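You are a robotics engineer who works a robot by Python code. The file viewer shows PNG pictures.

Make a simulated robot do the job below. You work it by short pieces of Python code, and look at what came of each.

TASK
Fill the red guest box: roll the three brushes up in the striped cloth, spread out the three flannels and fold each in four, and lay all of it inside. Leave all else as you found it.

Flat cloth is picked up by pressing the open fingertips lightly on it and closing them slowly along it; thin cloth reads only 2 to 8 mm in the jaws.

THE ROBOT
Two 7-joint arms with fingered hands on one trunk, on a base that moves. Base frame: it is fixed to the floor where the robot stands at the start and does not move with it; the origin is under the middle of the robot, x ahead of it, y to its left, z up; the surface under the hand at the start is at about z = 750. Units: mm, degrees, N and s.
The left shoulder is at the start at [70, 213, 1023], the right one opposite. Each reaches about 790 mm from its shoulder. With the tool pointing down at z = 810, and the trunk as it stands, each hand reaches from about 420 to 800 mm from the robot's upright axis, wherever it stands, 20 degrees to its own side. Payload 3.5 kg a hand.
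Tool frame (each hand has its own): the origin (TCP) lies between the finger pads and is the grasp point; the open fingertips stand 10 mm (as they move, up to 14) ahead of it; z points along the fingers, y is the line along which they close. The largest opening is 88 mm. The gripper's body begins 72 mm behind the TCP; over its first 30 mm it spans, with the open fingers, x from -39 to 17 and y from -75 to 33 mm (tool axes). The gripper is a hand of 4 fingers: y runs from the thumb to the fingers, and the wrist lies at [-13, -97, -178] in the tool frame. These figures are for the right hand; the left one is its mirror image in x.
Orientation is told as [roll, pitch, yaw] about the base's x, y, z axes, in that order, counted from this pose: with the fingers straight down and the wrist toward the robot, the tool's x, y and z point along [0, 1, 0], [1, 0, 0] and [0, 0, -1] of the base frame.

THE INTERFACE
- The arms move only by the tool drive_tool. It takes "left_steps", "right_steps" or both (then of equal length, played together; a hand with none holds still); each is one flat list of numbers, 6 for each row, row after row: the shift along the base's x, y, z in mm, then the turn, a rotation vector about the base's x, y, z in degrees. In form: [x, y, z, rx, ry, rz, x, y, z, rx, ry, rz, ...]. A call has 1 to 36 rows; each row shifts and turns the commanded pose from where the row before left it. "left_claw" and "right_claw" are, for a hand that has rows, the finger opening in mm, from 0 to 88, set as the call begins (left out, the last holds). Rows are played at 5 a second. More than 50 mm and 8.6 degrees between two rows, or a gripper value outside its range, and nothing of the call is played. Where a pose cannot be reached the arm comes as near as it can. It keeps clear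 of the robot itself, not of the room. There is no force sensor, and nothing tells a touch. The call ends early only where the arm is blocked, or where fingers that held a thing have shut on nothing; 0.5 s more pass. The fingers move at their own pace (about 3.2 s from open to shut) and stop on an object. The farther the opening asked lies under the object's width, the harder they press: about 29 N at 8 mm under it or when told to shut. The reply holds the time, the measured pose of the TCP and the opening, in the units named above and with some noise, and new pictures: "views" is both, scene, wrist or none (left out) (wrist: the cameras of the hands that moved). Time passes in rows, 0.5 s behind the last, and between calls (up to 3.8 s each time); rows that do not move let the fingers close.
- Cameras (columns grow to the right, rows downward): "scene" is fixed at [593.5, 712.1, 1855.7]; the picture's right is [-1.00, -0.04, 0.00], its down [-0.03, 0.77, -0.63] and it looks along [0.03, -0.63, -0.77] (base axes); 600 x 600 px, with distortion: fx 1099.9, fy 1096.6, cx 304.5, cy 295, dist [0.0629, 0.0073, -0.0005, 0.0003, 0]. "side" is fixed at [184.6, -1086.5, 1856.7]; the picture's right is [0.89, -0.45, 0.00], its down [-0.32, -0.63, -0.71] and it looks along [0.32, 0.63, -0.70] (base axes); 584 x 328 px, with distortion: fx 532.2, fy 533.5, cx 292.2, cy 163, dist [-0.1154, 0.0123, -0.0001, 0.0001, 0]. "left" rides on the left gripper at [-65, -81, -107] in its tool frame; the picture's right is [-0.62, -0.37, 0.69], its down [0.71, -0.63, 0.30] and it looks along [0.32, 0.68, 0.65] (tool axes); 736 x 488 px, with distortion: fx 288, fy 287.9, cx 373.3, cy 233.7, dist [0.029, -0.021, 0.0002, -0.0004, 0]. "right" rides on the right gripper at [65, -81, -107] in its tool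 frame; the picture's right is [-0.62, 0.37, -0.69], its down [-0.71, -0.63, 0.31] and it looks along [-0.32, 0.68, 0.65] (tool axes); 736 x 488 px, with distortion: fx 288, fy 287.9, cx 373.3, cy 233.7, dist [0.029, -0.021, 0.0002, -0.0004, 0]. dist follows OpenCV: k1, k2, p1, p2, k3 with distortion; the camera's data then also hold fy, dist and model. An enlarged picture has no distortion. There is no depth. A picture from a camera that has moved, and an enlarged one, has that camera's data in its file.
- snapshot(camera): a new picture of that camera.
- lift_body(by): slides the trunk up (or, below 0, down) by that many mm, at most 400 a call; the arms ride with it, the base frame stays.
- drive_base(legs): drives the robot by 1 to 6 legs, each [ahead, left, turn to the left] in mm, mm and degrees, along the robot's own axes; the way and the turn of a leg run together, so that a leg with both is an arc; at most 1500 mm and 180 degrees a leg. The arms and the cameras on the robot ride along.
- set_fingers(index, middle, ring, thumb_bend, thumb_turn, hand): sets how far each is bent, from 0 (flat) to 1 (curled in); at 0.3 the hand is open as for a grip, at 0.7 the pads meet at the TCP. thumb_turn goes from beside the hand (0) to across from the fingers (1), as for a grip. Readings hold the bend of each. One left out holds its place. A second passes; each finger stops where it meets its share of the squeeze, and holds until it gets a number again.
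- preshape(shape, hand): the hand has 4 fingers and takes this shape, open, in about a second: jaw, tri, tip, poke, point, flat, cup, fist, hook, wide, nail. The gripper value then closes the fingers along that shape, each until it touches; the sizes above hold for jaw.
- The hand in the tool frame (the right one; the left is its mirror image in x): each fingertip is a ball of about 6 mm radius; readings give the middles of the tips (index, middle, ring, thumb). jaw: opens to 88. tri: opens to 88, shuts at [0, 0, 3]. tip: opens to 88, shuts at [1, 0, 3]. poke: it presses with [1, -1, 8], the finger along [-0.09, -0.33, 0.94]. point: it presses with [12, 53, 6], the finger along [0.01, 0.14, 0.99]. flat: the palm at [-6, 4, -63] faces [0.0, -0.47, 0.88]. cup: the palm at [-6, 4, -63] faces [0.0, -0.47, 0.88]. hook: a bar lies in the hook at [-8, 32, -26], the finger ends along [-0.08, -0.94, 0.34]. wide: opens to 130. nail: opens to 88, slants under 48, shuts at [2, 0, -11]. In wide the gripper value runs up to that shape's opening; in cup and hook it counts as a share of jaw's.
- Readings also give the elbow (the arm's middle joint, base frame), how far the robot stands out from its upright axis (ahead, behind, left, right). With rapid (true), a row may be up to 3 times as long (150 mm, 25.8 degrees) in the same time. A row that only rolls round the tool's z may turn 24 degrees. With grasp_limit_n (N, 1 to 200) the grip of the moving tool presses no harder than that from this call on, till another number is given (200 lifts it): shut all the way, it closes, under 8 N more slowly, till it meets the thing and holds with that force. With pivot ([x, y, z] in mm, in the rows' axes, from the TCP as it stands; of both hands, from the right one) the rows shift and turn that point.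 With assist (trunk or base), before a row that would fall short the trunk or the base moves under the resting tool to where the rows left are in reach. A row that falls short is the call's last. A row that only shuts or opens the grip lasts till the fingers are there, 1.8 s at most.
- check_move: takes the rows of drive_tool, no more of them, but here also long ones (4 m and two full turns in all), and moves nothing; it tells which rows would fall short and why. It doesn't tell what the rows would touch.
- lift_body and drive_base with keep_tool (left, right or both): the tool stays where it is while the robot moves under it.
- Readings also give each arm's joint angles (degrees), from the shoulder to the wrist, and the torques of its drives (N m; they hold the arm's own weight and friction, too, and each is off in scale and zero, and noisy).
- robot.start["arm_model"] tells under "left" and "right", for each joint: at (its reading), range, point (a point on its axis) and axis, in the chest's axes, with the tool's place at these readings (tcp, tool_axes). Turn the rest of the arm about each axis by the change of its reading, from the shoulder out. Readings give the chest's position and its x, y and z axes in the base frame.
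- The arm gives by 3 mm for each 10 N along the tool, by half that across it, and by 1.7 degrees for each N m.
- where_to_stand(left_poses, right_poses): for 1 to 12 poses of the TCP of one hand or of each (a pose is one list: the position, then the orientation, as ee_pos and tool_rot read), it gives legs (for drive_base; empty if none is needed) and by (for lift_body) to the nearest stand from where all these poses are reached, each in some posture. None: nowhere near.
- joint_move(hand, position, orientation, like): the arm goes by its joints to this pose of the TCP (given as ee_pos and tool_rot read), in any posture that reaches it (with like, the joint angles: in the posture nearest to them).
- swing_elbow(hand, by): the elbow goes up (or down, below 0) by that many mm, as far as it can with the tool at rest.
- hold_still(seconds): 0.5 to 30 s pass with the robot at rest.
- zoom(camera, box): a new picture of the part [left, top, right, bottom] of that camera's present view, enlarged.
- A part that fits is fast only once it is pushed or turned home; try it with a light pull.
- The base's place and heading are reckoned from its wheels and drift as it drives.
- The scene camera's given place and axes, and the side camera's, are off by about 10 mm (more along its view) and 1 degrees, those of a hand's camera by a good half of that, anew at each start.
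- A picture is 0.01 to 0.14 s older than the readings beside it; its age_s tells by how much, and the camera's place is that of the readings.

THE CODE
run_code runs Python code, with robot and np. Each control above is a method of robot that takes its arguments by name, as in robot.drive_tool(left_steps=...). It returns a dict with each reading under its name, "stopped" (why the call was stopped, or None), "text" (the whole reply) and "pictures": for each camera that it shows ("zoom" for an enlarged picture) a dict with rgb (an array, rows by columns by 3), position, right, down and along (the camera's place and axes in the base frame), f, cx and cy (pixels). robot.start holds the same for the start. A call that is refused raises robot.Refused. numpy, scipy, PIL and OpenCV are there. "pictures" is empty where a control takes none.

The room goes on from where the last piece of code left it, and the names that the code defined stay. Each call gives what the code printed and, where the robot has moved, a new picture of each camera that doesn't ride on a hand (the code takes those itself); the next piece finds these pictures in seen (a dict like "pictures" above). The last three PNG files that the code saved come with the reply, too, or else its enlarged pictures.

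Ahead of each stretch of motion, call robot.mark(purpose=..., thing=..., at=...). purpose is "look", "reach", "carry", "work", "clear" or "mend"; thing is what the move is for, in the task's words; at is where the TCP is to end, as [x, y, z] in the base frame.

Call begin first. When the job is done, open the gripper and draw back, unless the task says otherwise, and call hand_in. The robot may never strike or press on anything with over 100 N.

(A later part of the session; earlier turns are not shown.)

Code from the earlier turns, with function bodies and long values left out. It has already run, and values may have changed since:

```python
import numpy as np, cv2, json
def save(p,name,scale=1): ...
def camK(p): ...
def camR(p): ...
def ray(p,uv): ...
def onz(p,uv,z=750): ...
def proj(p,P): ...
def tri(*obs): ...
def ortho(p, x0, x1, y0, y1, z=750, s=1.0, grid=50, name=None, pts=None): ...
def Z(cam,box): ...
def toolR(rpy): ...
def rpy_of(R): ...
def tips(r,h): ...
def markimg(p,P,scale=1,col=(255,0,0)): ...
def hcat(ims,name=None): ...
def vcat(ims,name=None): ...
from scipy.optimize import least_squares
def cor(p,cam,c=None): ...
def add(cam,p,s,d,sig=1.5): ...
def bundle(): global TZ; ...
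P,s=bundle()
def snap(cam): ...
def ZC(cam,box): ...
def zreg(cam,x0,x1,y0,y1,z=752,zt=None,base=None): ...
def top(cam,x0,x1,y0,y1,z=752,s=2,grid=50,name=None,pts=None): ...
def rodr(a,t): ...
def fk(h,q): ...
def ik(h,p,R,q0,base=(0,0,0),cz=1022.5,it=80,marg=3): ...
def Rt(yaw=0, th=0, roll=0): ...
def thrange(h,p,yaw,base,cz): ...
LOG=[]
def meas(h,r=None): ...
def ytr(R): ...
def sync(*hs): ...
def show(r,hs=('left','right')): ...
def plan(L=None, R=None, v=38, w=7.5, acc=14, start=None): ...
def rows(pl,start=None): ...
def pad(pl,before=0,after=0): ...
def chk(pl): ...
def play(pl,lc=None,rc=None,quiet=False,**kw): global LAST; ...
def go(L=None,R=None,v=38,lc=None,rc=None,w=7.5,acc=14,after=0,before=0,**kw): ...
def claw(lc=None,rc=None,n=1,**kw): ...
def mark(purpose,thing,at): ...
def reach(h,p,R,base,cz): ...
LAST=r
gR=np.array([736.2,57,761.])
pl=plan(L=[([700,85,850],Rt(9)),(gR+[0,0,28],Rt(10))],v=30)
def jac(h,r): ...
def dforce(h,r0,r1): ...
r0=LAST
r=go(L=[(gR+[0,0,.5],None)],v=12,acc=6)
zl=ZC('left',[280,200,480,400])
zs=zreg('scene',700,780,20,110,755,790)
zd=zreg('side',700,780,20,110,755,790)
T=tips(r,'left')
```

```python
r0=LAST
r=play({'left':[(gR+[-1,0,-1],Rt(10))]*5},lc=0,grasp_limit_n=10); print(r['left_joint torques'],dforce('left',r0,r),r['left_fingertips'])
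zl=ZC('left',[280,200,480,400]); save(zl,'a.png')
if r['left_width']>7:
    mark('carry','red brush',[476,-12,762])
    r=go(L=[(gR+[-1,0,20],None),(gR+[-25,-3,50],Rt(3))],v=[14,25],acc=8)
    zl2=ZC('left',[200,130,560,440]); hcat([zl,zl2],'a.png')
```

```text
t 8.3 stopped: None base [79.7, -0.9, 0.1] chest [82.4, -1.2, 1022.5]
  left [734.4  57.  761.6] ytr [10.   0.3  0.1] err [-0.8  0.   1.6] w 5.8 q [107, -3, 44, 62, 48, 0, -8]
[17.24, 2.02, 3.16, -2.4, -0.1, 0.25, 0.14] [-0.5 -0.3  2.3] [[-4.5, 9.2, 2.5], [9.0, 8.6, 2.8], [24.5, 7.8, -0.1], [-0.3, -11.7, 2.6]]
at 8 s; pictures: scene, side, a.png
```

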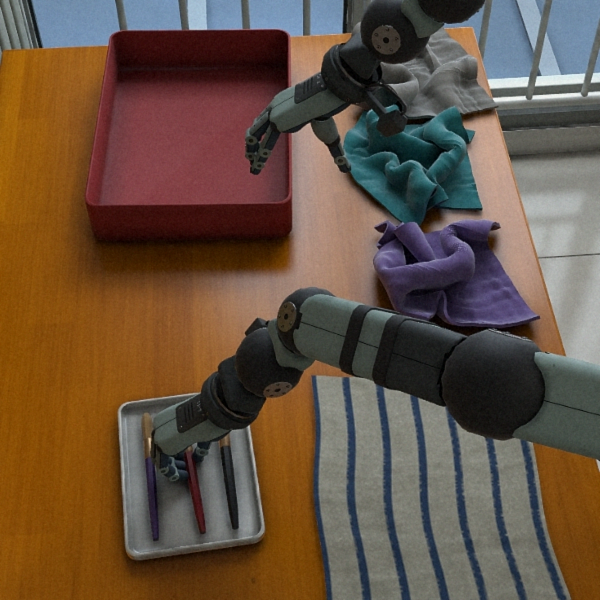

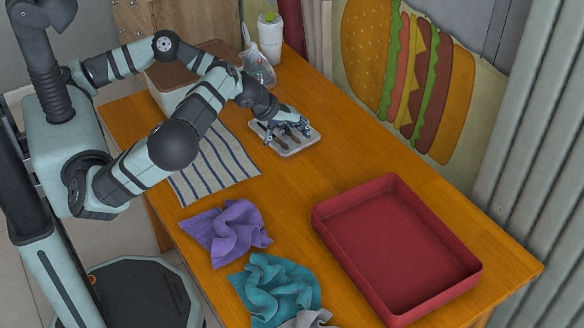

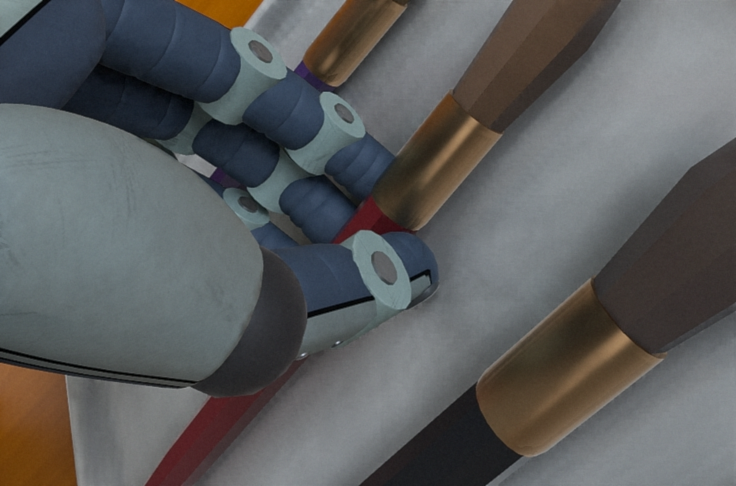

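```python
CY=4.4; U=np.array([-np.sin(np.radians(CY)),np.cos(np.radians(CY)),0]); A=np.array([U[1],-U[0],0]); EZ=np.array([0,0,1.])
E0=np.array([471.,-78.,0])   # middle of the cloth's right edge
def cp(s,a=0,z=760): return E0+U*s+A*a+EZ*z
pR=cp(68,-8,762.5)
mark('carry','red brush',pR)
pl=plan(L=[(gR+[-1,0,22],None),(gR+[-60,-12,62],Rt(-10)),(pR+[20,0,50],Rt(-82)),(pR+[0,0,22],Rt(-89))],v=[12,30,34,25],acc=9); chk(pl)
r=play(pl); print(r['left_fingertips'])
zs=zreg('scene',370,580,-100,60,750,800); zl=ZC('left',[200,130,560,440])
hcat([zl,zs],'a.png'); top('scene',350,600,-120,100,z=783,s=2.5,name='b.png')
```

```text
19 rows: every row is in reach
left fingertips at the last pose, as now bent (base frame): [[454.0, -20.0, 782.0], [467.0, -20.0, 782.0], [482.0, -18.0, 785.0], [457.0, 0.0, 782.0]]
t 12.4 stopped: None base [79.7, -0.9, 0.1] chest [82.4, -0.8, 1022.9]
  left [457.5 -10.6 785.2] ytr [-88.7   0.2  -0.1] err [-0.3  0.2  0.7] w 6.1 q [122, 21, 46, 120, 12, -8, -81]
[[-5.3, 9.6, 2.9], [9.0, 8.6, 2.8], [23.0, 6.8, -0.2], [0.1, -10.1, 3.5]]
at 12 s; pictures: scene, side, a.png, b.png
```

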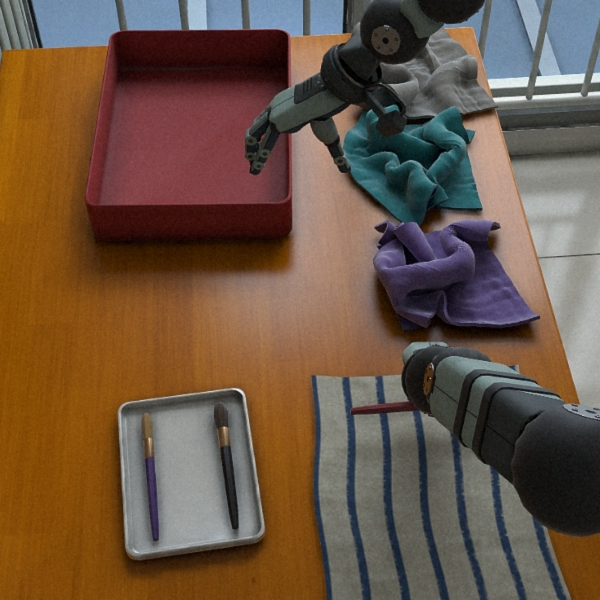

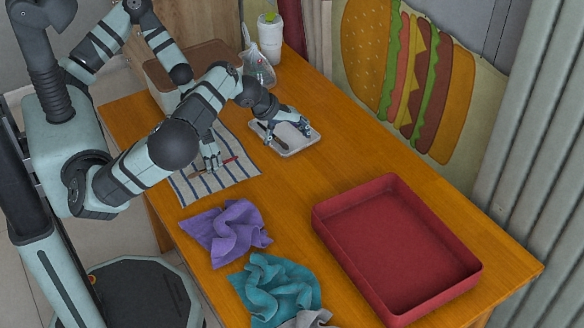

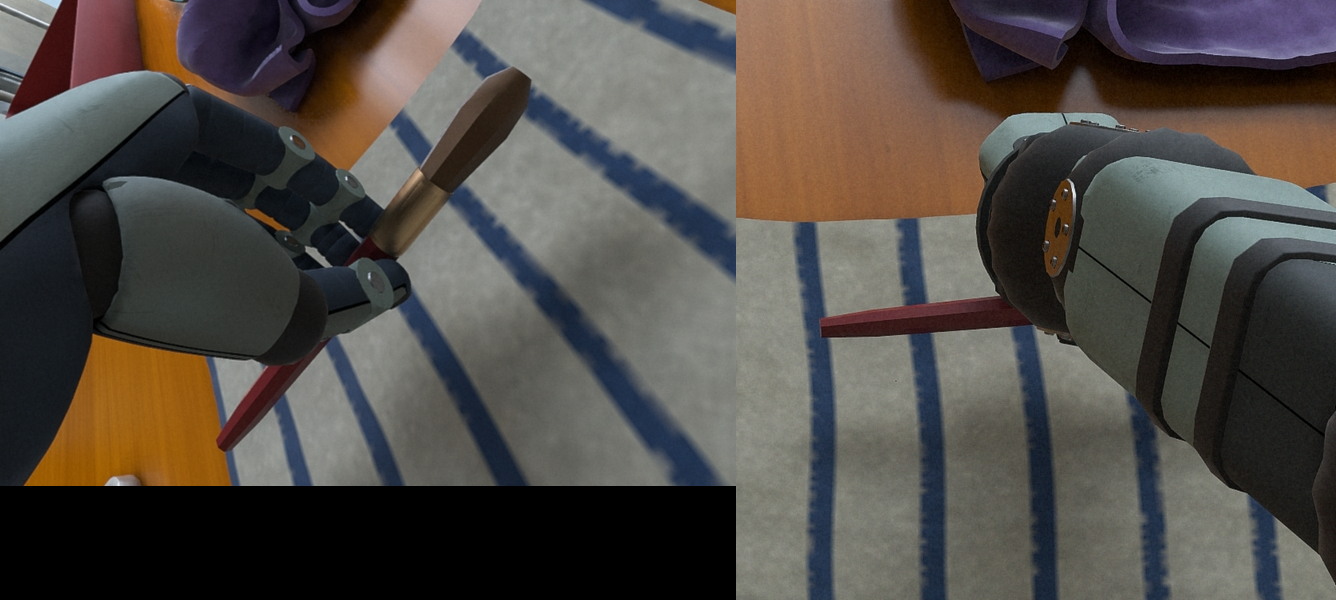

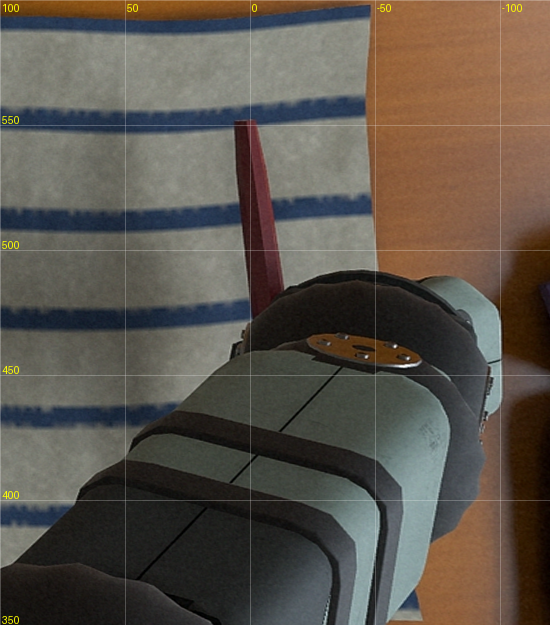

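```python
zd=zreg('side',370,580,-60,40,750,800); save(zd,'a.png',1.5)
print(tri((zs,(822-736,328)),(zl,(222,446))))
print(tips(LAST,'left').round(1))
```

```text
(array([551.03795365,   3.38740713, 782.499461  ]), [1.1, 1.1])
[[ 4.524e+02 -2.030e+01  7.823e+02]
 [ 4.667e+02 -1.900e+01  7.824e+02]
 [ 4.806e+02 -1.690e+01  7.853e+02]
 [ 4.574e+02 -5.000e-01  7.817e+02]]
at 12 s; pictures: a.png
```

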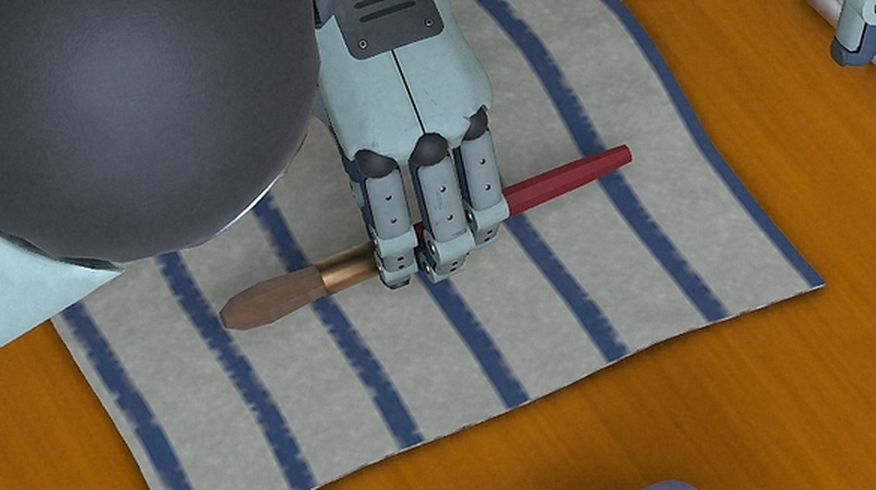

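```python
print(tri((zs,(822-736,328)),(zd,(629/1.5,154/1.5)),(zl,(222,446))))
print(tri((zd,(222/1.5,319/1.5)),(zl,(521,72))))
print(tri((zd,(322/1.5,279/1.5)),(zl,(433,180))))
```

```text
(array([5.52563441e+02, 3.25170007e-01, 7.78141230e+02]), [1.9, 2.7, 3.6])
(array([389.57535033, -18.18872123, 781.29595978]), [0.5, 0.5])
(array([428.39079032, -14.26567097, 780.09076152]), [0.6, 0.6])
at 12 s; pictures: none, as the robot has not moved
```

```python
pR=np.array([454.,-11,763.2]); r0=LAST
r=go(L=[(pR,Rt(-91))],v=12,acc=7); print(dforce('left',r0,r))
mark('clear','red brush',pR+[0,0,30])
r=claw(lc=21,n=2,quiet=True)
gP=np.array([774.3,66,762.])
mark('reach','purple brush',gP)
pl=plan(L=[(pR+[0,0,25],None),(pR+[60,15,60],Rt(-68)),(gP+[-40,-4,55],Rt(2)),(gP+[0,0,24],Rt(10))],v=[16,36,36,22],acc=12); chk(pl)
r=play(pl); print(r['left_fingertips'])
T=tips(r,'left')
zl=ZC('left',[280,200,480,400]); zs=zreg('scene',740,830,20,110,755,790)
hcat([markimg(zl,T),markimg(zs,T)],'a.png'); top('side',320,620,-120,100,z=757,s=2.5,name='b.png')
```

```text
t 13.6 stopped: None base [79.7, -0.9, 0.1] chest [82.4, -0.7, 1022.9]
  left [453.7 -10.4 763.8] ytr [-91.   -0.2   0.2] err [-0.3  0.6  0.6] w 6.1 q [119, 20, 44, 119, 10, -7, -85]
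[0.2 0.1 0.1]
19 rows: every row is in reach
left fingertips at the last pose, as now bent (base frame): [[792.0, 64.0, 782.0], [788.0, 79.0, 782.0], [787.0, 92.0, 785.0], [757.0, 63.0, 783.0]]
t 19.8 stopped: None base [79.7, -0.9, 0.1] chest [83.1, -1.0, 1021.4]
  left [774.7  65.6 787.3] ytr [ 9.8  0.  -0.2] err [ 0.4 -0.4  1.3] w 18.8 q [105, -6, 41, 46, 46, -10, -15]
[[-4.7, 16.8, 3.9], [9.8, 15.8, 4.4], [22.8, 17.2, 1.1], [0.2, -16.8, 3.4]]
at 20 s; pictures: scene, side, a.png, b.png
```

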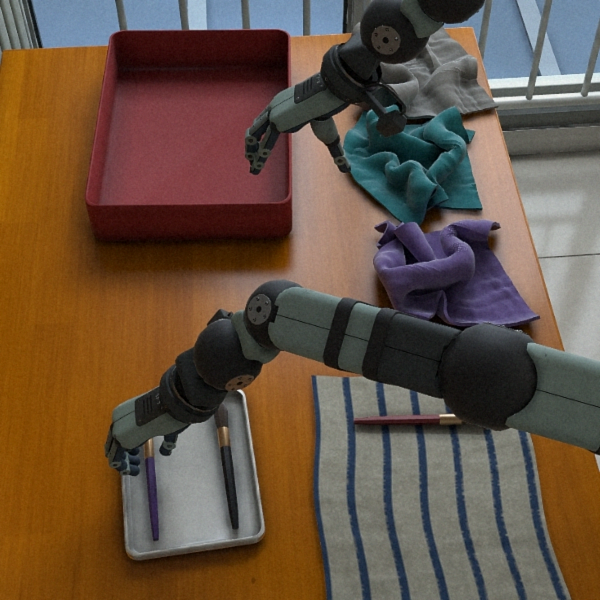

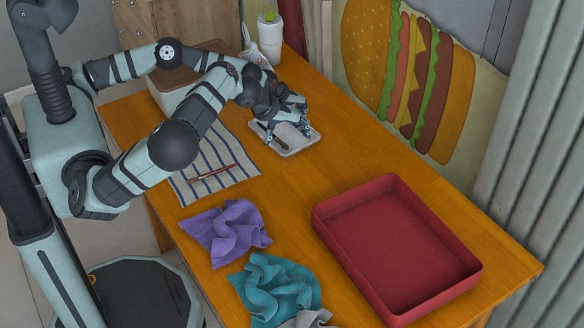

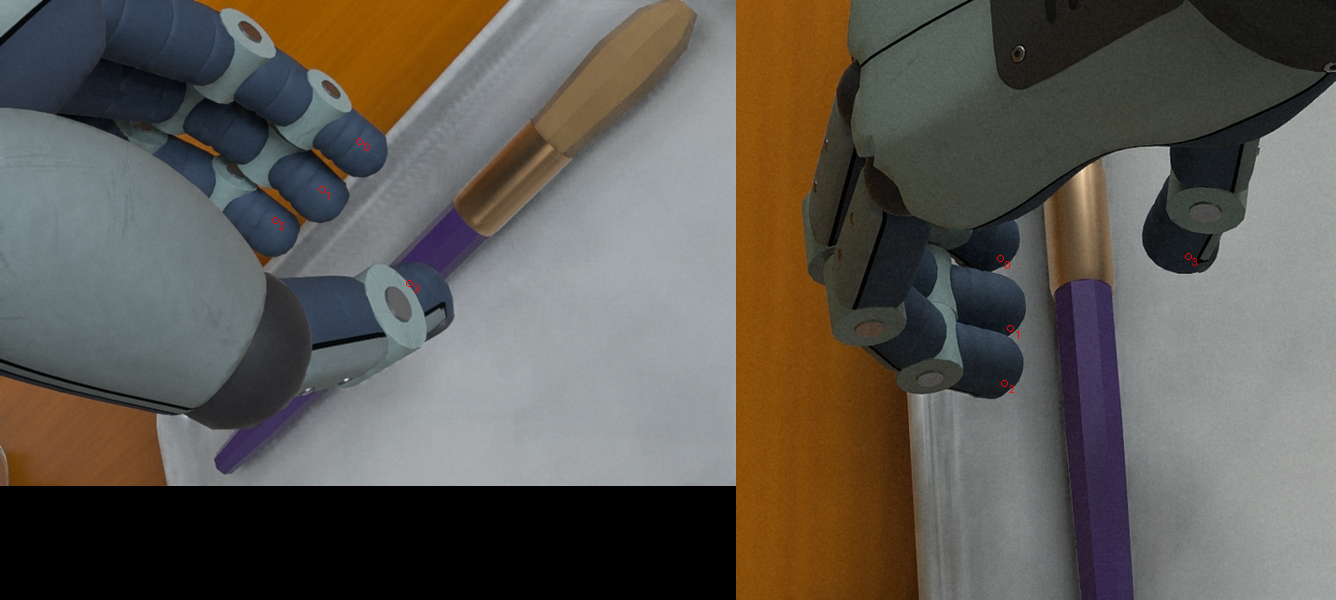

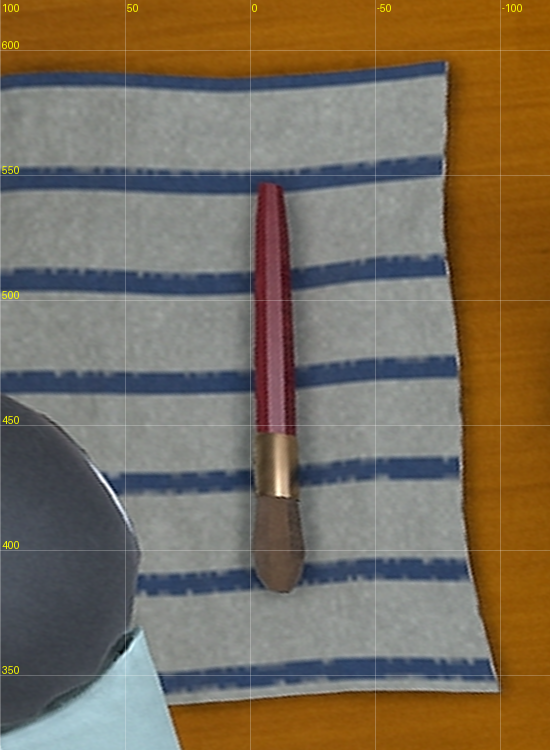

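```python
gP=np.array([774.0,67,762.6]); r0=LAST
r=go(L=[(gP,None)],v=10,acc=6); print(dforce('left',r0,r),r['left_fingertips'])
r=play({'left':[(gP+[1,0,0],Rt(10)),(gP+[2,0,0],Rt(10)),(gP+[2.5,0,0],Rt(10)),(gP+[2.5,0,0],Rt(10))]},lc=0,grasp_limit_n=8); print(dforce('left',r0,r),r['left_fingertips'])
zl=ZC('left',[280,200,480,400]); save(zl,'a.png')
if r['left_width']>3.5:
    pP=np.array([454.,15,766.])
    mark('carry','purple brush',pP)
    pl=plan(L=[(gP+[1,0,22],None),(gP+[-70,-8,60],Rt(-10,-4)),(pP+[20,0,48],Rt(-84,-20)),(pP+[0,0,22],Rt(-91,-22))],v=[12,30,34,25],acc=9); chk(pl)
    r=play(pl)
    zl2=ZC('left',[200,130,560,440]); hcat([zl,zl2],'a.png'); zd=zreg('side',370,580,-40,50,750,800); save(zd,'b.png',1.5)
```

```text
t 21.4 stopped: None base [79.7, -0.9, 0.1] chest [83.1, -1.0, 1021.4]
  left [774.2  67.3 763. ] ytr [ 9.8  0.  -0.2] err [0.2 0.3 0.4] w 18.8 q [102, -7, 40, 45, 44, -8, -15]
[ 1.   0.3 -0.6] [[-4.7, 16.8, 3.9], [9.8, 15.8, 4.4], [22.8, 17.2, 1.1], [0.2, -16.8, 3.4]]
t 22.6 stopped: None base [79.7, -0.9, 0.1] chest [82.9, -1.0, 1021.4]
  left [776.4  67.3 763.8] ytr [ 9.7  0.  -0.1] err [-0.1  0.3  1.2] w 3.5 q [102, -7, 39, 43, 44, -9, -15]
[1.2 0.3 0.4] [[-5.1, 8.5, 4.0], [8.7, 8.9, 2.4], [24.2, 5.6, 0.9], [-0.7, -8.7, 3.7]]
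at 23 s; pictures: scene, side, a.png
```

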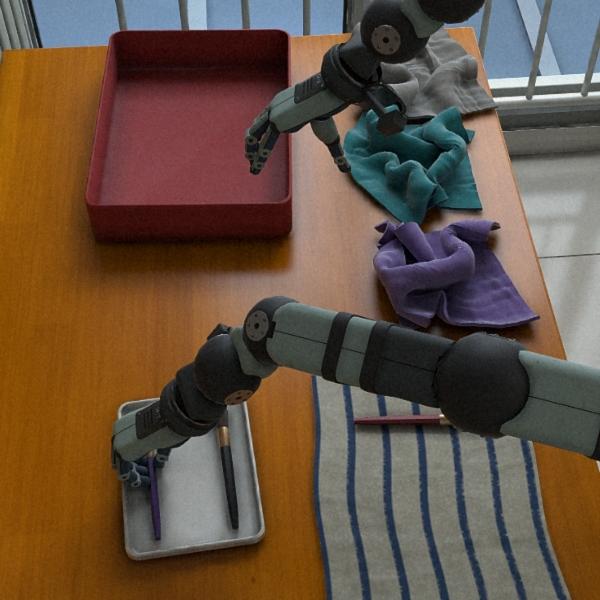

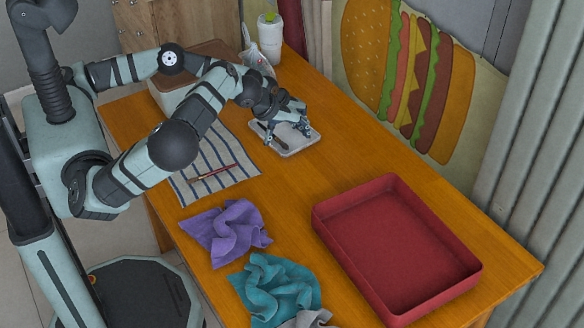

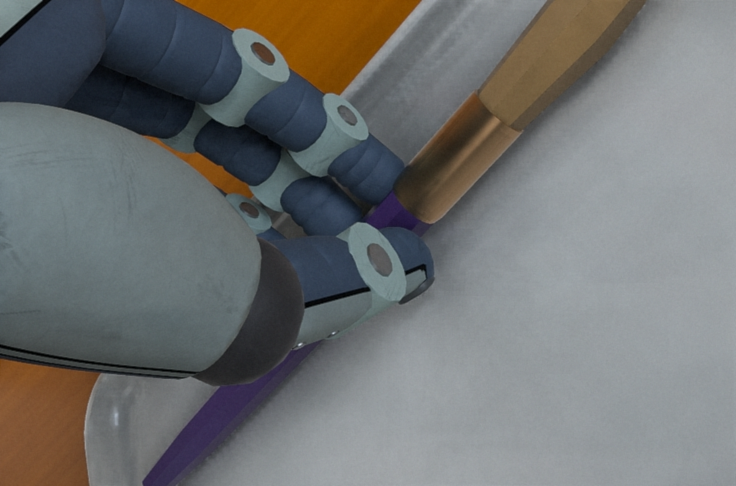

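```python
pP=np.array([454.,15,766.])
mark('carry','purple brush',pP)
pl=plan(L=[(gP+[2,0,22],None),(gP+[-70,-8,60],Rt(-10,-4)),(pP+[20,0,48],Rt(-84,-20)),(pP+[0,0,22],Rt(-91,-22))],v=[10,28,32,25],acc=8); chk(pl)
r=play(pl)
zl2=ZC('left',[200,130,560,440]); save(zl2,'a.png'); zd=zreg('side',370,580,-40,50,750,800); save(zd,'b.png',1.5)
```

```text
20 rows: every row is in reach
left fingertips at the last pose, as now bent (base frame): [[449.0, 6.0, 788.0], [463.0, 5.0, 789.0], [478.0, 8.0, 790.0], [454.0, 22.0, 782.0]]
time: 24.1
left_ee_pos: [733.7, 63.4, 817.9]
left_tool_rot: [-0.1, -2.5, -1.4]
left_width: 0.0
left_shape: jaw
left_bend: [0.7, 0.71, 0.71, 0.7, 1.0]
left_fingertips: [[-4.8, 1.0, 3.9], [9.2, 2.1, 2.4], [22.7, 2.0, 0.0], [1.4, -5.0, 3.0]]
left_joint angles: [115.6, 4.8, 45.4, 72.6, 41.6, 1.1, -18.0]
left_joint torques: [17.41, 1.14, 4.13, -2.8, -0.21, 0.33, 0.14]
left_elbow: [424.9, 217.0, 1132.0]
right_ee_pos: [612.3, -195.9, 984.2]
right_tool_rot: [-0.3, 0.3, -0.4]
right_width: 87.6
right_shape: jaw
right_bend: [0.3, 0.3, 0.3, 0.3, 0.97]
right_fingertips: [[5.0, 48.8, 2.0], [-8.7, 49.9, 3.1], [-22.7, 50.4, -0.1], [0.8, -50.1, 1.9]]
right_joint angles: [145.4, 35.1, 53.8, 104.1, 62.4, -8.6, -23.6]
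right_joint torques: [10.84, -2.45, 4.41, -3.27, -0.49, 0.38, 0.0]
right_elbow: [308.1, -364.1, 1222.9]
left joints allow a turn about the tool's z of: [80.0, -40.0]
trunk travel left (down, up): [-586.0, 254.0]
robot x, y, heading: [79.7, -0.9, 0.1]
stands out: [690.0, 260.0, 290.0, 440.0]
chest position: [82.0, -0.2, 1022.6]
chest axes: [[1.0, -0.0003, -0.0026], [0.0003, 1.0, 0.0], [0.0026, 0.0, 1.0]]
stopped in row 6 (left hand): the held thing left the tool; the commanded pose is now the measured one
t 24.1 stopped: stopped in row 6 (left hand): the held thing left the tool; the commanded pose is now the measured one base [79.7, -0.9, 0.1] chest [82.0, -0.2, 1022.6]
  left [733.7  63.4 817.9] ytr [-1.4 -2.5 -0.1] err [279.7  48.4  29.9] w 0.0 q [116, 5, 45, 73, 42, 1, -18]
Traceback (most recent call last):
  File "code20", line 5, in <module>
    r=play(pl)
  File "code10", line 56, in play
    print(r['text']); show(r,list(pl)); raise RuntimeError('stopped')
                                        ^^^^^^^^^^^^^^^^^^^^^^^^^^^^^
RuntimeError: stopped
at 24 s; pictures: scene, side
```

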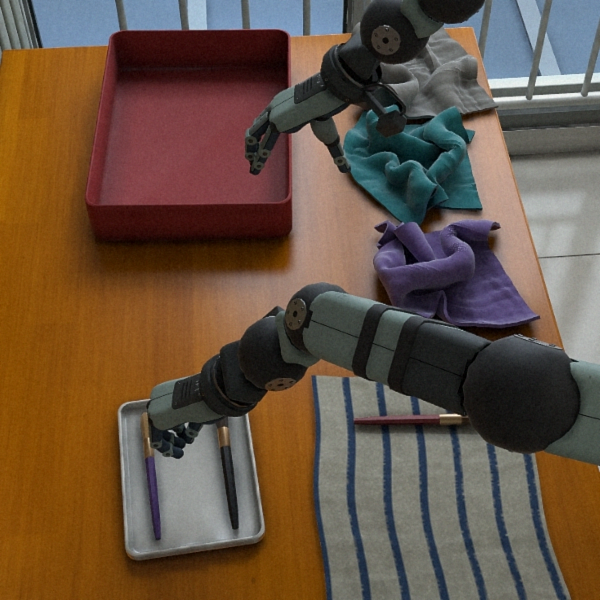

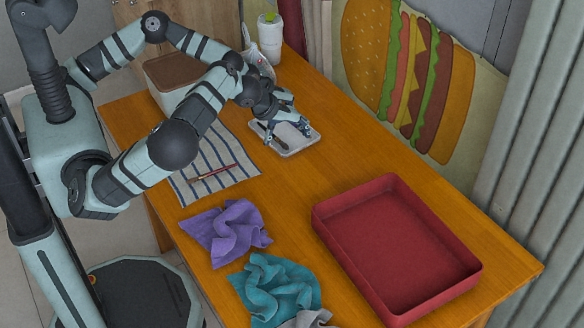

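```python
sync('left')
hcat([top('left',720,840,-40,180,z=756,s=3),top('scene',720,840,-40,180,z=756,s=3)],'a.png')
for l in LOG[-9:]: print(l['time'],l['left_ee_pos'],l['left_width'],l['left_joint torques'],l['left_bend'])
```

```text
6.8 [736.4, 57.0, 761.8] 24.6 [18.55, 0.95, 3.38, -2.78, -0.21, 0.39, 0.1] [0.59, 0.58, 0.58, 0.59, 1.0]
8.3 [734.4, 57.0, 761.6] 5.8 [17.24, 2.02, 3.16, -2.4, -0.1, 0.25, 0.14] [0.67, 0.68, 0.69, 0.67, 1.0]
12.4 [457.5, -10.6, 785.2] 6.1 [13.42, 0.13, 5.23, -1.08, -0.81, 0.1, 0.16] [0.67, 0.67, 0.69, 0.67, 1.0]
13.6 [453.7, -10.4, 763.8] 6.1 [13.3, -0.31, 5.29, -1.13, -0.81, 0.01, 0.11] [0.67, 0.67, 0.69, 0.67, 1.0]
15.2 [453.7, -10.5, 763.9] 18.8 [13.66, 0.46, 5.38, -0.87, -0.78, 0.02, 0.14] [0.6, 0.6, 0.6, 0.61, 1.0]
19.8 [774.7, 65.6, 787.3] 18.8 [19.16, 1.37, 2.49, -2.86, -0.26, 0.51, 0.16] [0.6, 0.6, 0.6, 0.61, 1.0]
21.4 [774.2, 67.3, 763.0] 18.8 [19.04, 0.6, 2.29, -3.06, -0.28, 0.32, 0.1] [0.6, 0.6, 0.6, 0.61, 1.0]
22.6 [776.4, 67.3, 763.8] 3.5 [18.31, 0.39, 2.32, -2.7, -0.19, 0.23, 0.13] [0.67, 0.68, 0.7, 0.69, 1.0]
24.1 [733.7, 63.4, 817.9] 0.0 [17.41, 1.14, 4.13, -2.8, -0.21, 0.33, 0.14] [0.7, 0.71, 0.71, 0.7, 1.0]
at 27 s; pictures: a.png
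```

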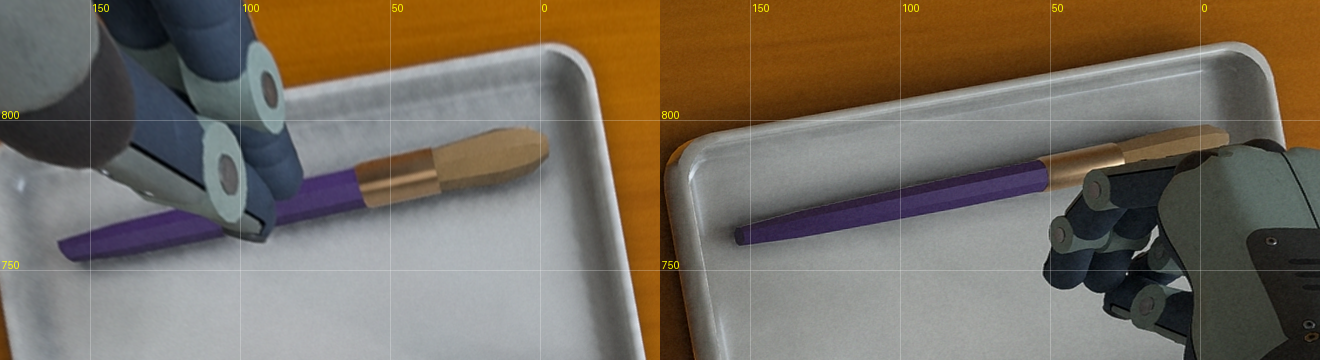

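```python
gP=np.array([773.7,67,759.8])
mark('mend','purple brush',gP)
r0=go(L=[(gP+[-8,0,38],Rt(8)),(gP+[0,0,20],Rt(11)),(gP,Rt(11))],v=[20,14,9],acc=7,lc=22); print(r0['left_joint torques'],r0['left_fingertips'])
zl=ZC('left',[280,200,480,400]); zs=zreg('scene',740,830,20,110,755,790); hcat([zl,zs],'a.png')
```

```text
t 29.3 stopped: None base [79.7, -0.9, 0.1] chest [82.3, -1.4, 1022.5]
  left [775.4  66.  761.6] ytr [10.7 -0.3  0.1] err [ 1.7 -1.   1.8] w 21.2 q [101, -8, 40, 42, 45, -8, -15]
[16.5, 0.68, 1.66, -2.78, -0.07, 0.08, 0.12] [[-4.9, 17.0, 3.2], [8.5, 15.8, 2.5], [23.2, 17.3, -0.1], [0.1, -18.3, 3.1]]
at 29 s; pictures: scene, side, a.png
```

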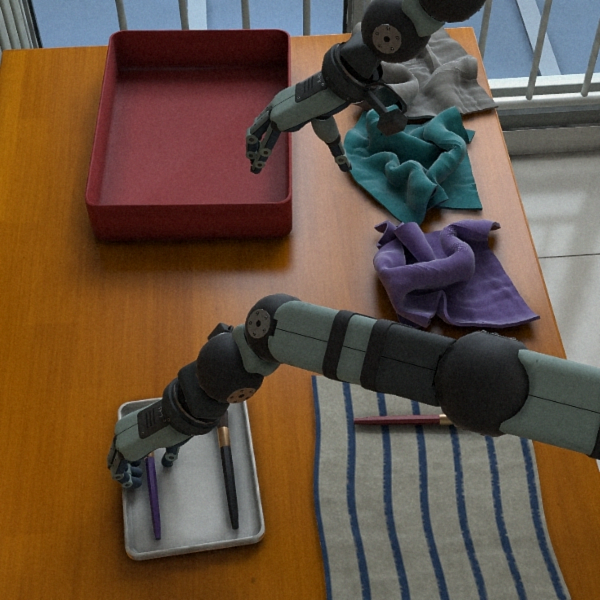

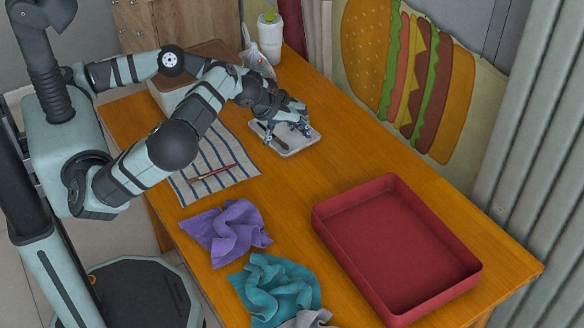

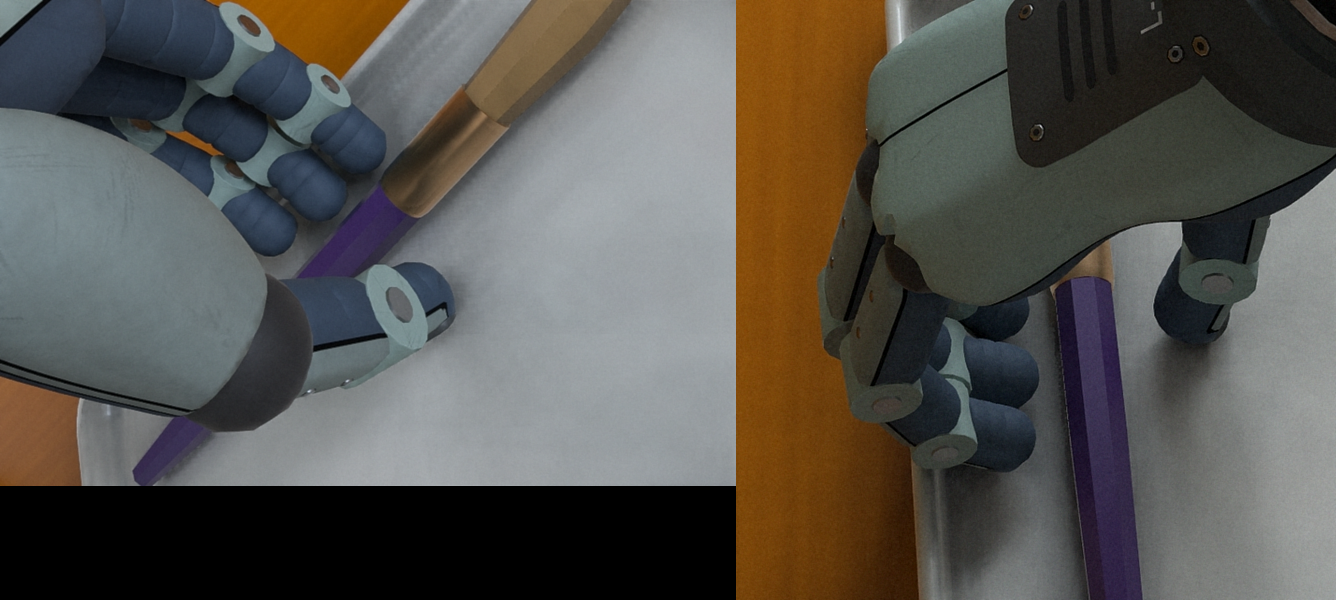

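```python
r=play({'left':[(gP+[1,0,-.5],Rt(11))]*5},lc=0,grasp_limit_n=10); print(r['left_joint torques'],r['left_fingertips'])
zl=ZC('left',[280,200,480,400]); zs=zreg('scene',740,830,20,110,755,790); hcat([zl,zs],'a.png')
```

```text
t 30.7 stopped: None base [79.7, -0.9, 0.1] chest [82.3, -1.3, 1022.4]
  left [776.4  65.8 761.1] ytr [10.7 -0.1  0.2] err [ 1.7 -1.2  1.8] w 5.5 q [100, -8, 39, 41, 45, -9, -15]
[16.85, 1.11, 1.82, -2.14, -0.11, 0.22, 0.16] [[-5.1, 8.4, 3.2], [10.4, 8.7, 2.8], [22.3, 7.2, 1.6], [-0.1, -9.4, 2.4]]
at 31 s; pictures: scene, side, a.png
```

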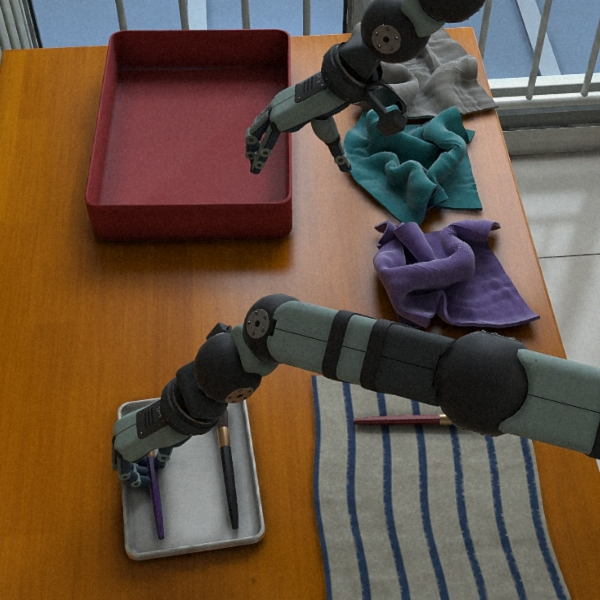

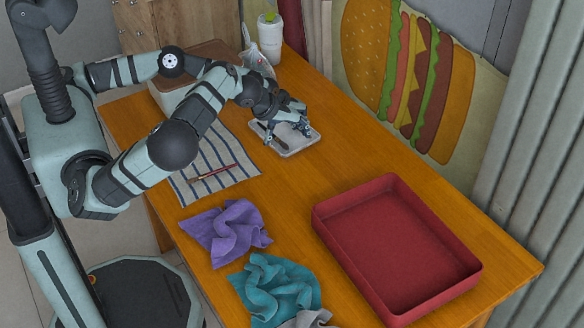

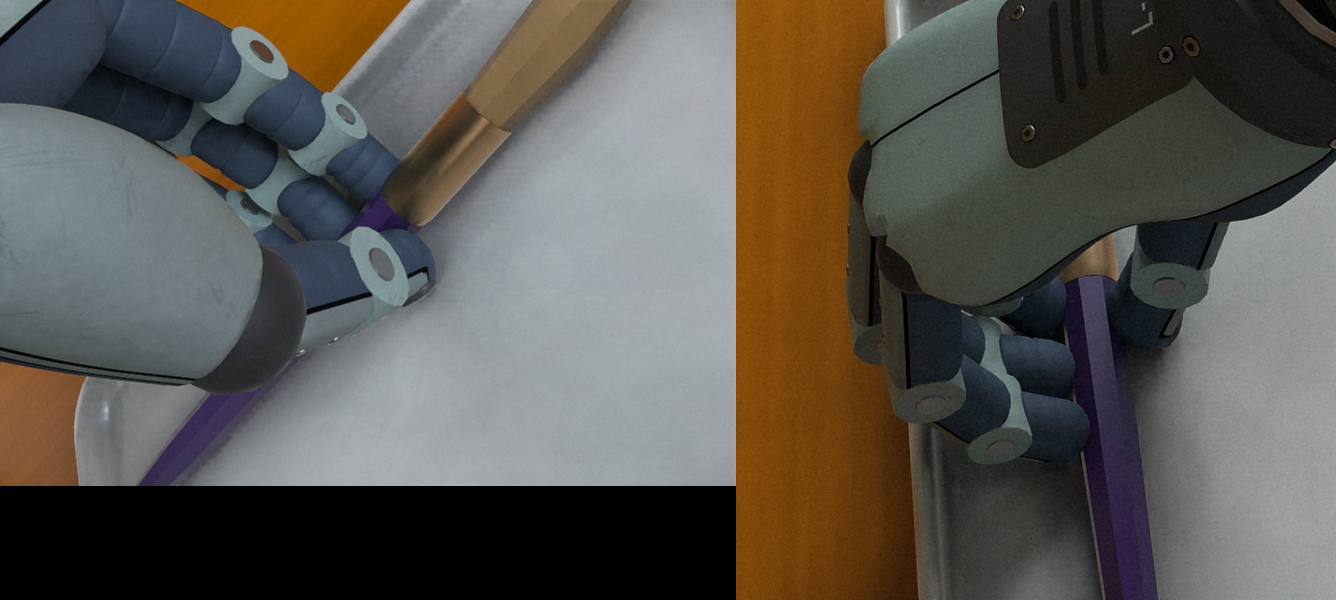

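```python
pP=np.array([454.,15,766.])
mark('carry','purple brush',pP)
pl=plan(L=[(gP+[2,0,24],None),(gP+[-70,-8,60],Rt(-10,-4)),(pP+[20,0,48],Rt(-84,-20)),(pP+[0,0,22],Rt(-91,-22))],v=[8,26,32,25],acc=7)
r=play(pl)
zl2=ZC('left',[200,130,560,440]); save(zl2,'a.png'); zd=zreg('side',370,580,-40,50,750,800); save(zd,'b.png',1.5)
```

```text
t 35.6 stopped: None base [79.7, -0.9, 0.1] chest [82.4, -0.2, 1022.7]
  left [454.4  14.7 787.4] ytr [-91.1 -22.1  -0.1] err [ 0.4 -0.3 -0.6] w 4.9 q [116, 37, 35, 122, -11, -14, -100]
at 36 s; pictures: scene, side, a.png, b.png
```

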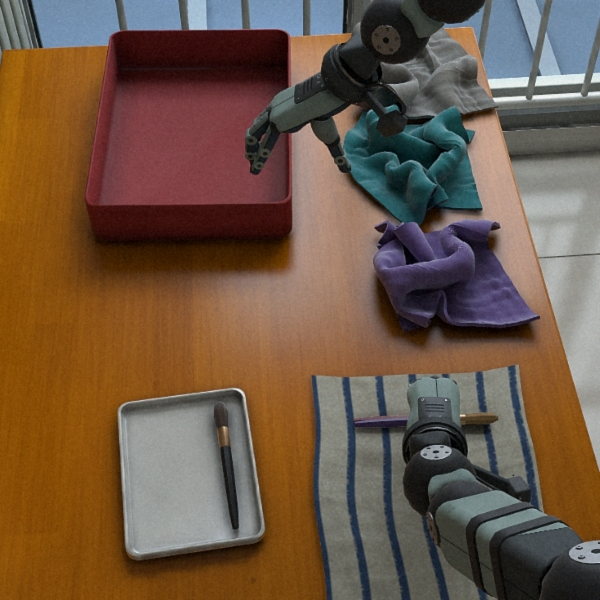

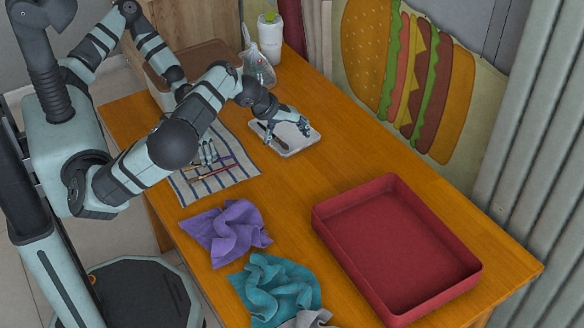

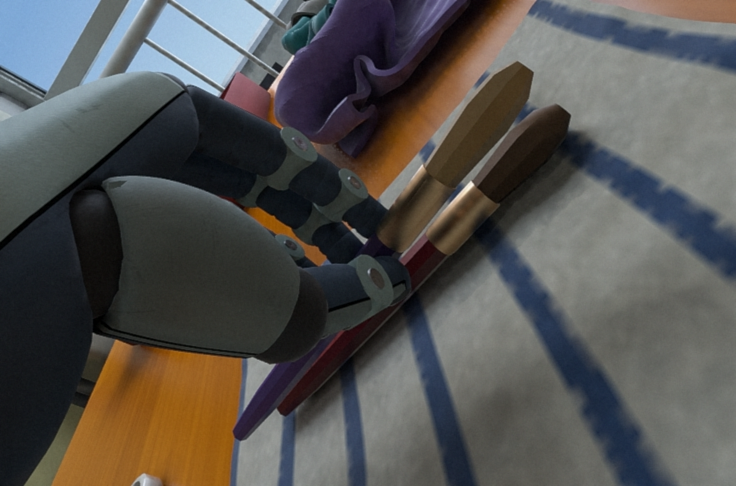

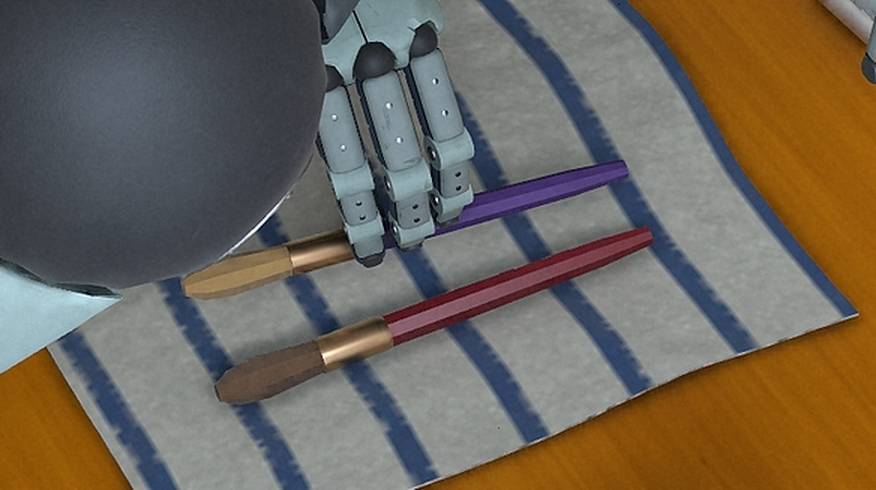

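```python
for n,a,b in(('p tail',(626,168),(238,436)),('p tip',(184,288),(525,67)),('r tail',(650,236),(283,410)),('r tip',(218,391),(566,110))):
    X,e=tri((zd,np.array(a)/1.5),(zl2,b)); print(n,X.round(1),e)
print(tips(LAST,'left').round(1))
```

```text
p tail [549.5  15.7 770.7] [2.3, 2.3]
p tip [384.9  11.4 787.1] [0.5, 0.5]
r tail [549.8  -1.8 751.2] [2.1, 2.1]
r tip [384.9  -8.1 753.8] [0.1, 0.1]
[[448.8   5.3 787.3]
 [463.3   4.8 787.7]
 [477.6   9.5 789.4]
 [454.4  22.5 781.6]]
at 36 s; pictures: none, as the robot has not moved
```

```python
pP=np.array([454.,21,765.]); RpP=rodr([0,1,0],np.radians(-3))@Rt(-90.3,-22); r0=LAST
r=go(L=[(pP,RpP)],v=11,acc=7); print(dforce('left',r0,r))
mark('clear','purple brush',[520,170,870])
r=claw(lc=19,n=2,quiet=True)
gB=np.array([692.,63,760.5])
mark('reach','black brush',gB)
pl=plan(L=[(pP+[0,6,24],None),([490,120,850],Rt(-86,-8)),([500,170,870],Rt(-86,0)),(None,None)],
        R=[([615,-180,975],None),([660,-40,890],Rt(6)),(gB+[-3,-15,70],Rt(10)),(gB+[0,0,26],Rt(10))],v=[16,36,32,20],acc=12); chk(pl)
r=play(pl,rc=25); print(r['right_fingertips'])
T=tips(r,'right')
zr=ZC('right',[256,200,456,400]); zs=zreg('scene',650,740,10,110,755,790)
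hcat([markimg(zr,T),markimg(zs,T)],'a.png'); hcat([top('scene',320,620,-120,100,z=757,s=2.5),top('right',620,780,-50,170,z=757,s=3)],'b.png')
```

```text
t 37.3 stopped: None base [79.7, -0.9, 0.1] chest [82.4, -0.2, 1022.7]
  left [454.5  20.2 765. ] ytr [-91.7 -21.9   2.9] err [ 0.5 -0.8  0. ] w 4.3 q [112, 37, 33, 122, -12, -11, -106]
[-0.3  4.5  3.5]
15 rows: every row is in reach
left fingertips at the last pose, as now bent (base frame): [[497.0, 154.0, 866.0], [511.0, 153.0, 867.0], [525.0, 155.0, 870.0], [500.0, 185.0, 867.0]]
right fingertips at the last pose, as now bent (base frame): [[739.0, 76.0, 785.0], [743.0, 63.0, 784.0], [745.0, 49.0, 787.0], [643.0, 54.0, 786.0]]
t 43.0 stopped: None base [79.7, -0.9, 0.1] chest [82.7, 1.2, 1022.9]
  left [500.3 169.3 869.9] ytr [-86.   -0.1  -0.2] err [ 0.3 -0.7 -0.1] w 18.0 q [148, 43, 23, 116, 14, -37, -96]
  right [691.8  62.8 787.7] ytr [ 9.8 -0.1 -0.2] err [-0.2 -0.2  1.2] w 24.1 q [110, -10, 52, 65, 46, 1, -18]
[[5.1, 18.4, 3.5], [-9.0, 18.1, 2.5], [-22.4, 19.2, 0.1], [0.8, -19.1, 1.8]]
at 43 s; pictures: scene, side, a.png, b.png
```

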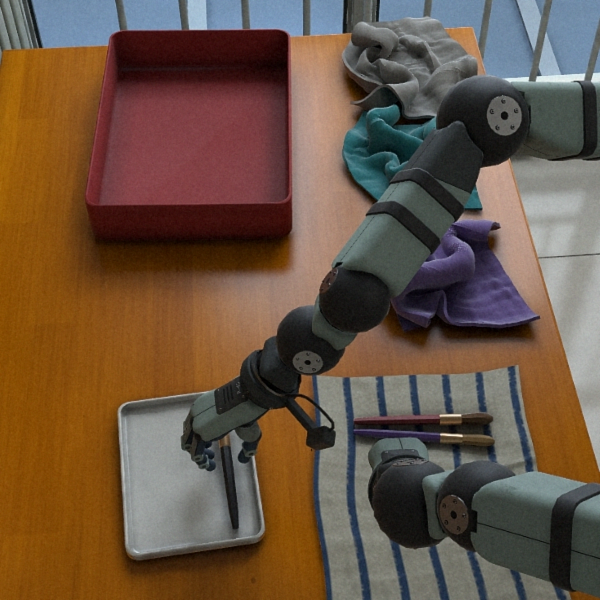

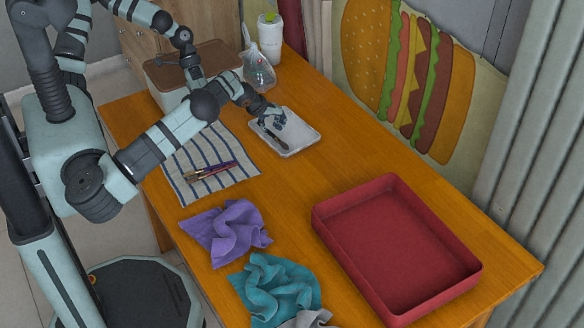

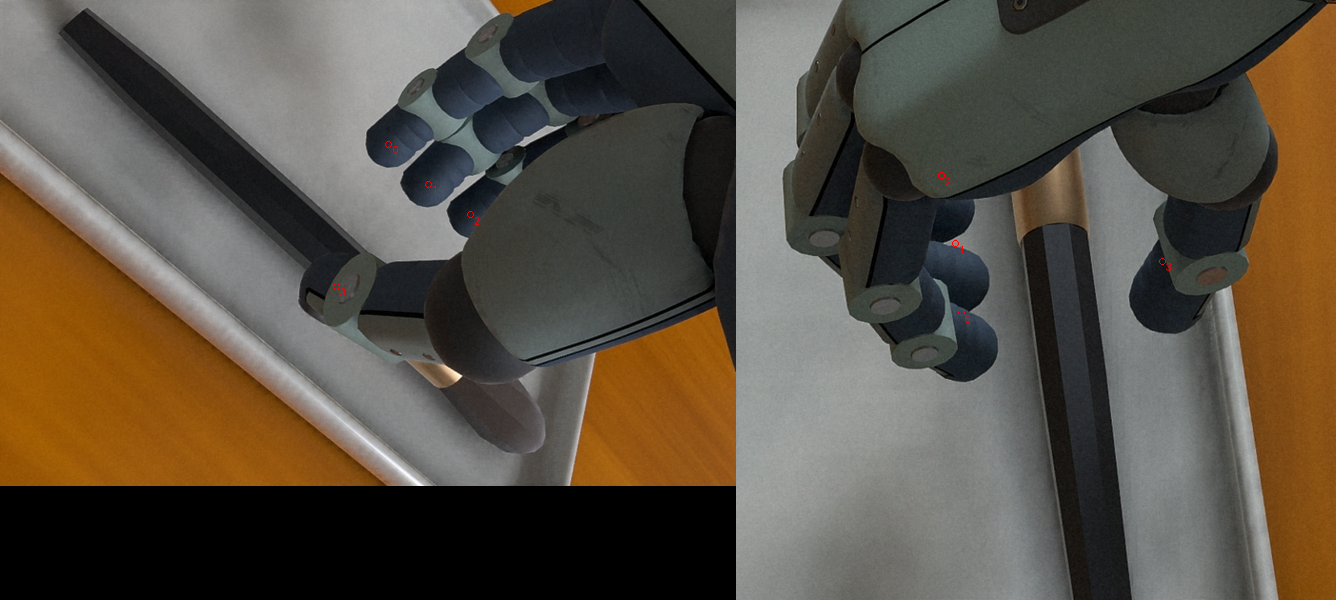

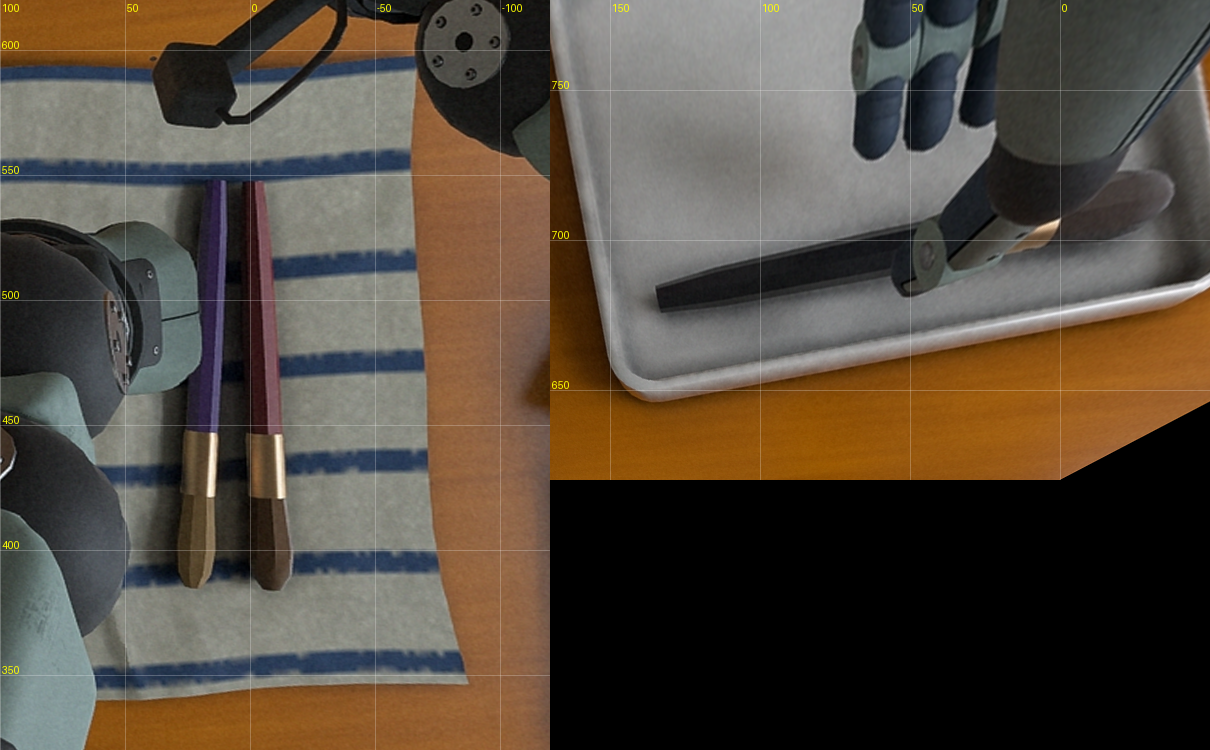

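```python
def shiftcam(p,d):
    q=dict(p); q['position']=np.array(p['position'])+d; return q
def handoff(wobs,fobs,prior=4):
    # wobs: (pic,uv,known point) in the hand camera; fobs: (pic,uv,told point) in fixed cameras; gives true-told
    def res(d):
        r=list(d/prior)
        for p,uv,X in wobs:
            q=shiftcam(p,d); r+=list((proj(q,X)-uv)*np.linalg.norm(X-q['position'])/p['f']/1.2)
        for p,uv,X in fobs: r+=list((proj(p,X+d)-uv)*np.linalg.norm(X-p['position'])/p['f']/1.2)
        return np.array(r)
    s=least_squares(res,np.zeros(3)); return s.x.round(1),s.fun[3:].round(1)
zd=zreg('side',660,730,20,110,755,800); markimg(zd,T,1.5).save('a.png')
print(handoff([(zr,(73,21),P['be']),(zr,(533,446),P['bt'])],[(zs,(963-736,348),T[0]),(zs,(1163-736,299),T[3])]))
```

```text
(array([-0.4,  5.2, -4.4]), array([-0.5,  0.3, -0.1, -0.5, -0.1,  0.3,  0.1, -0.1]))
at 43 s; pictures: a.png
```

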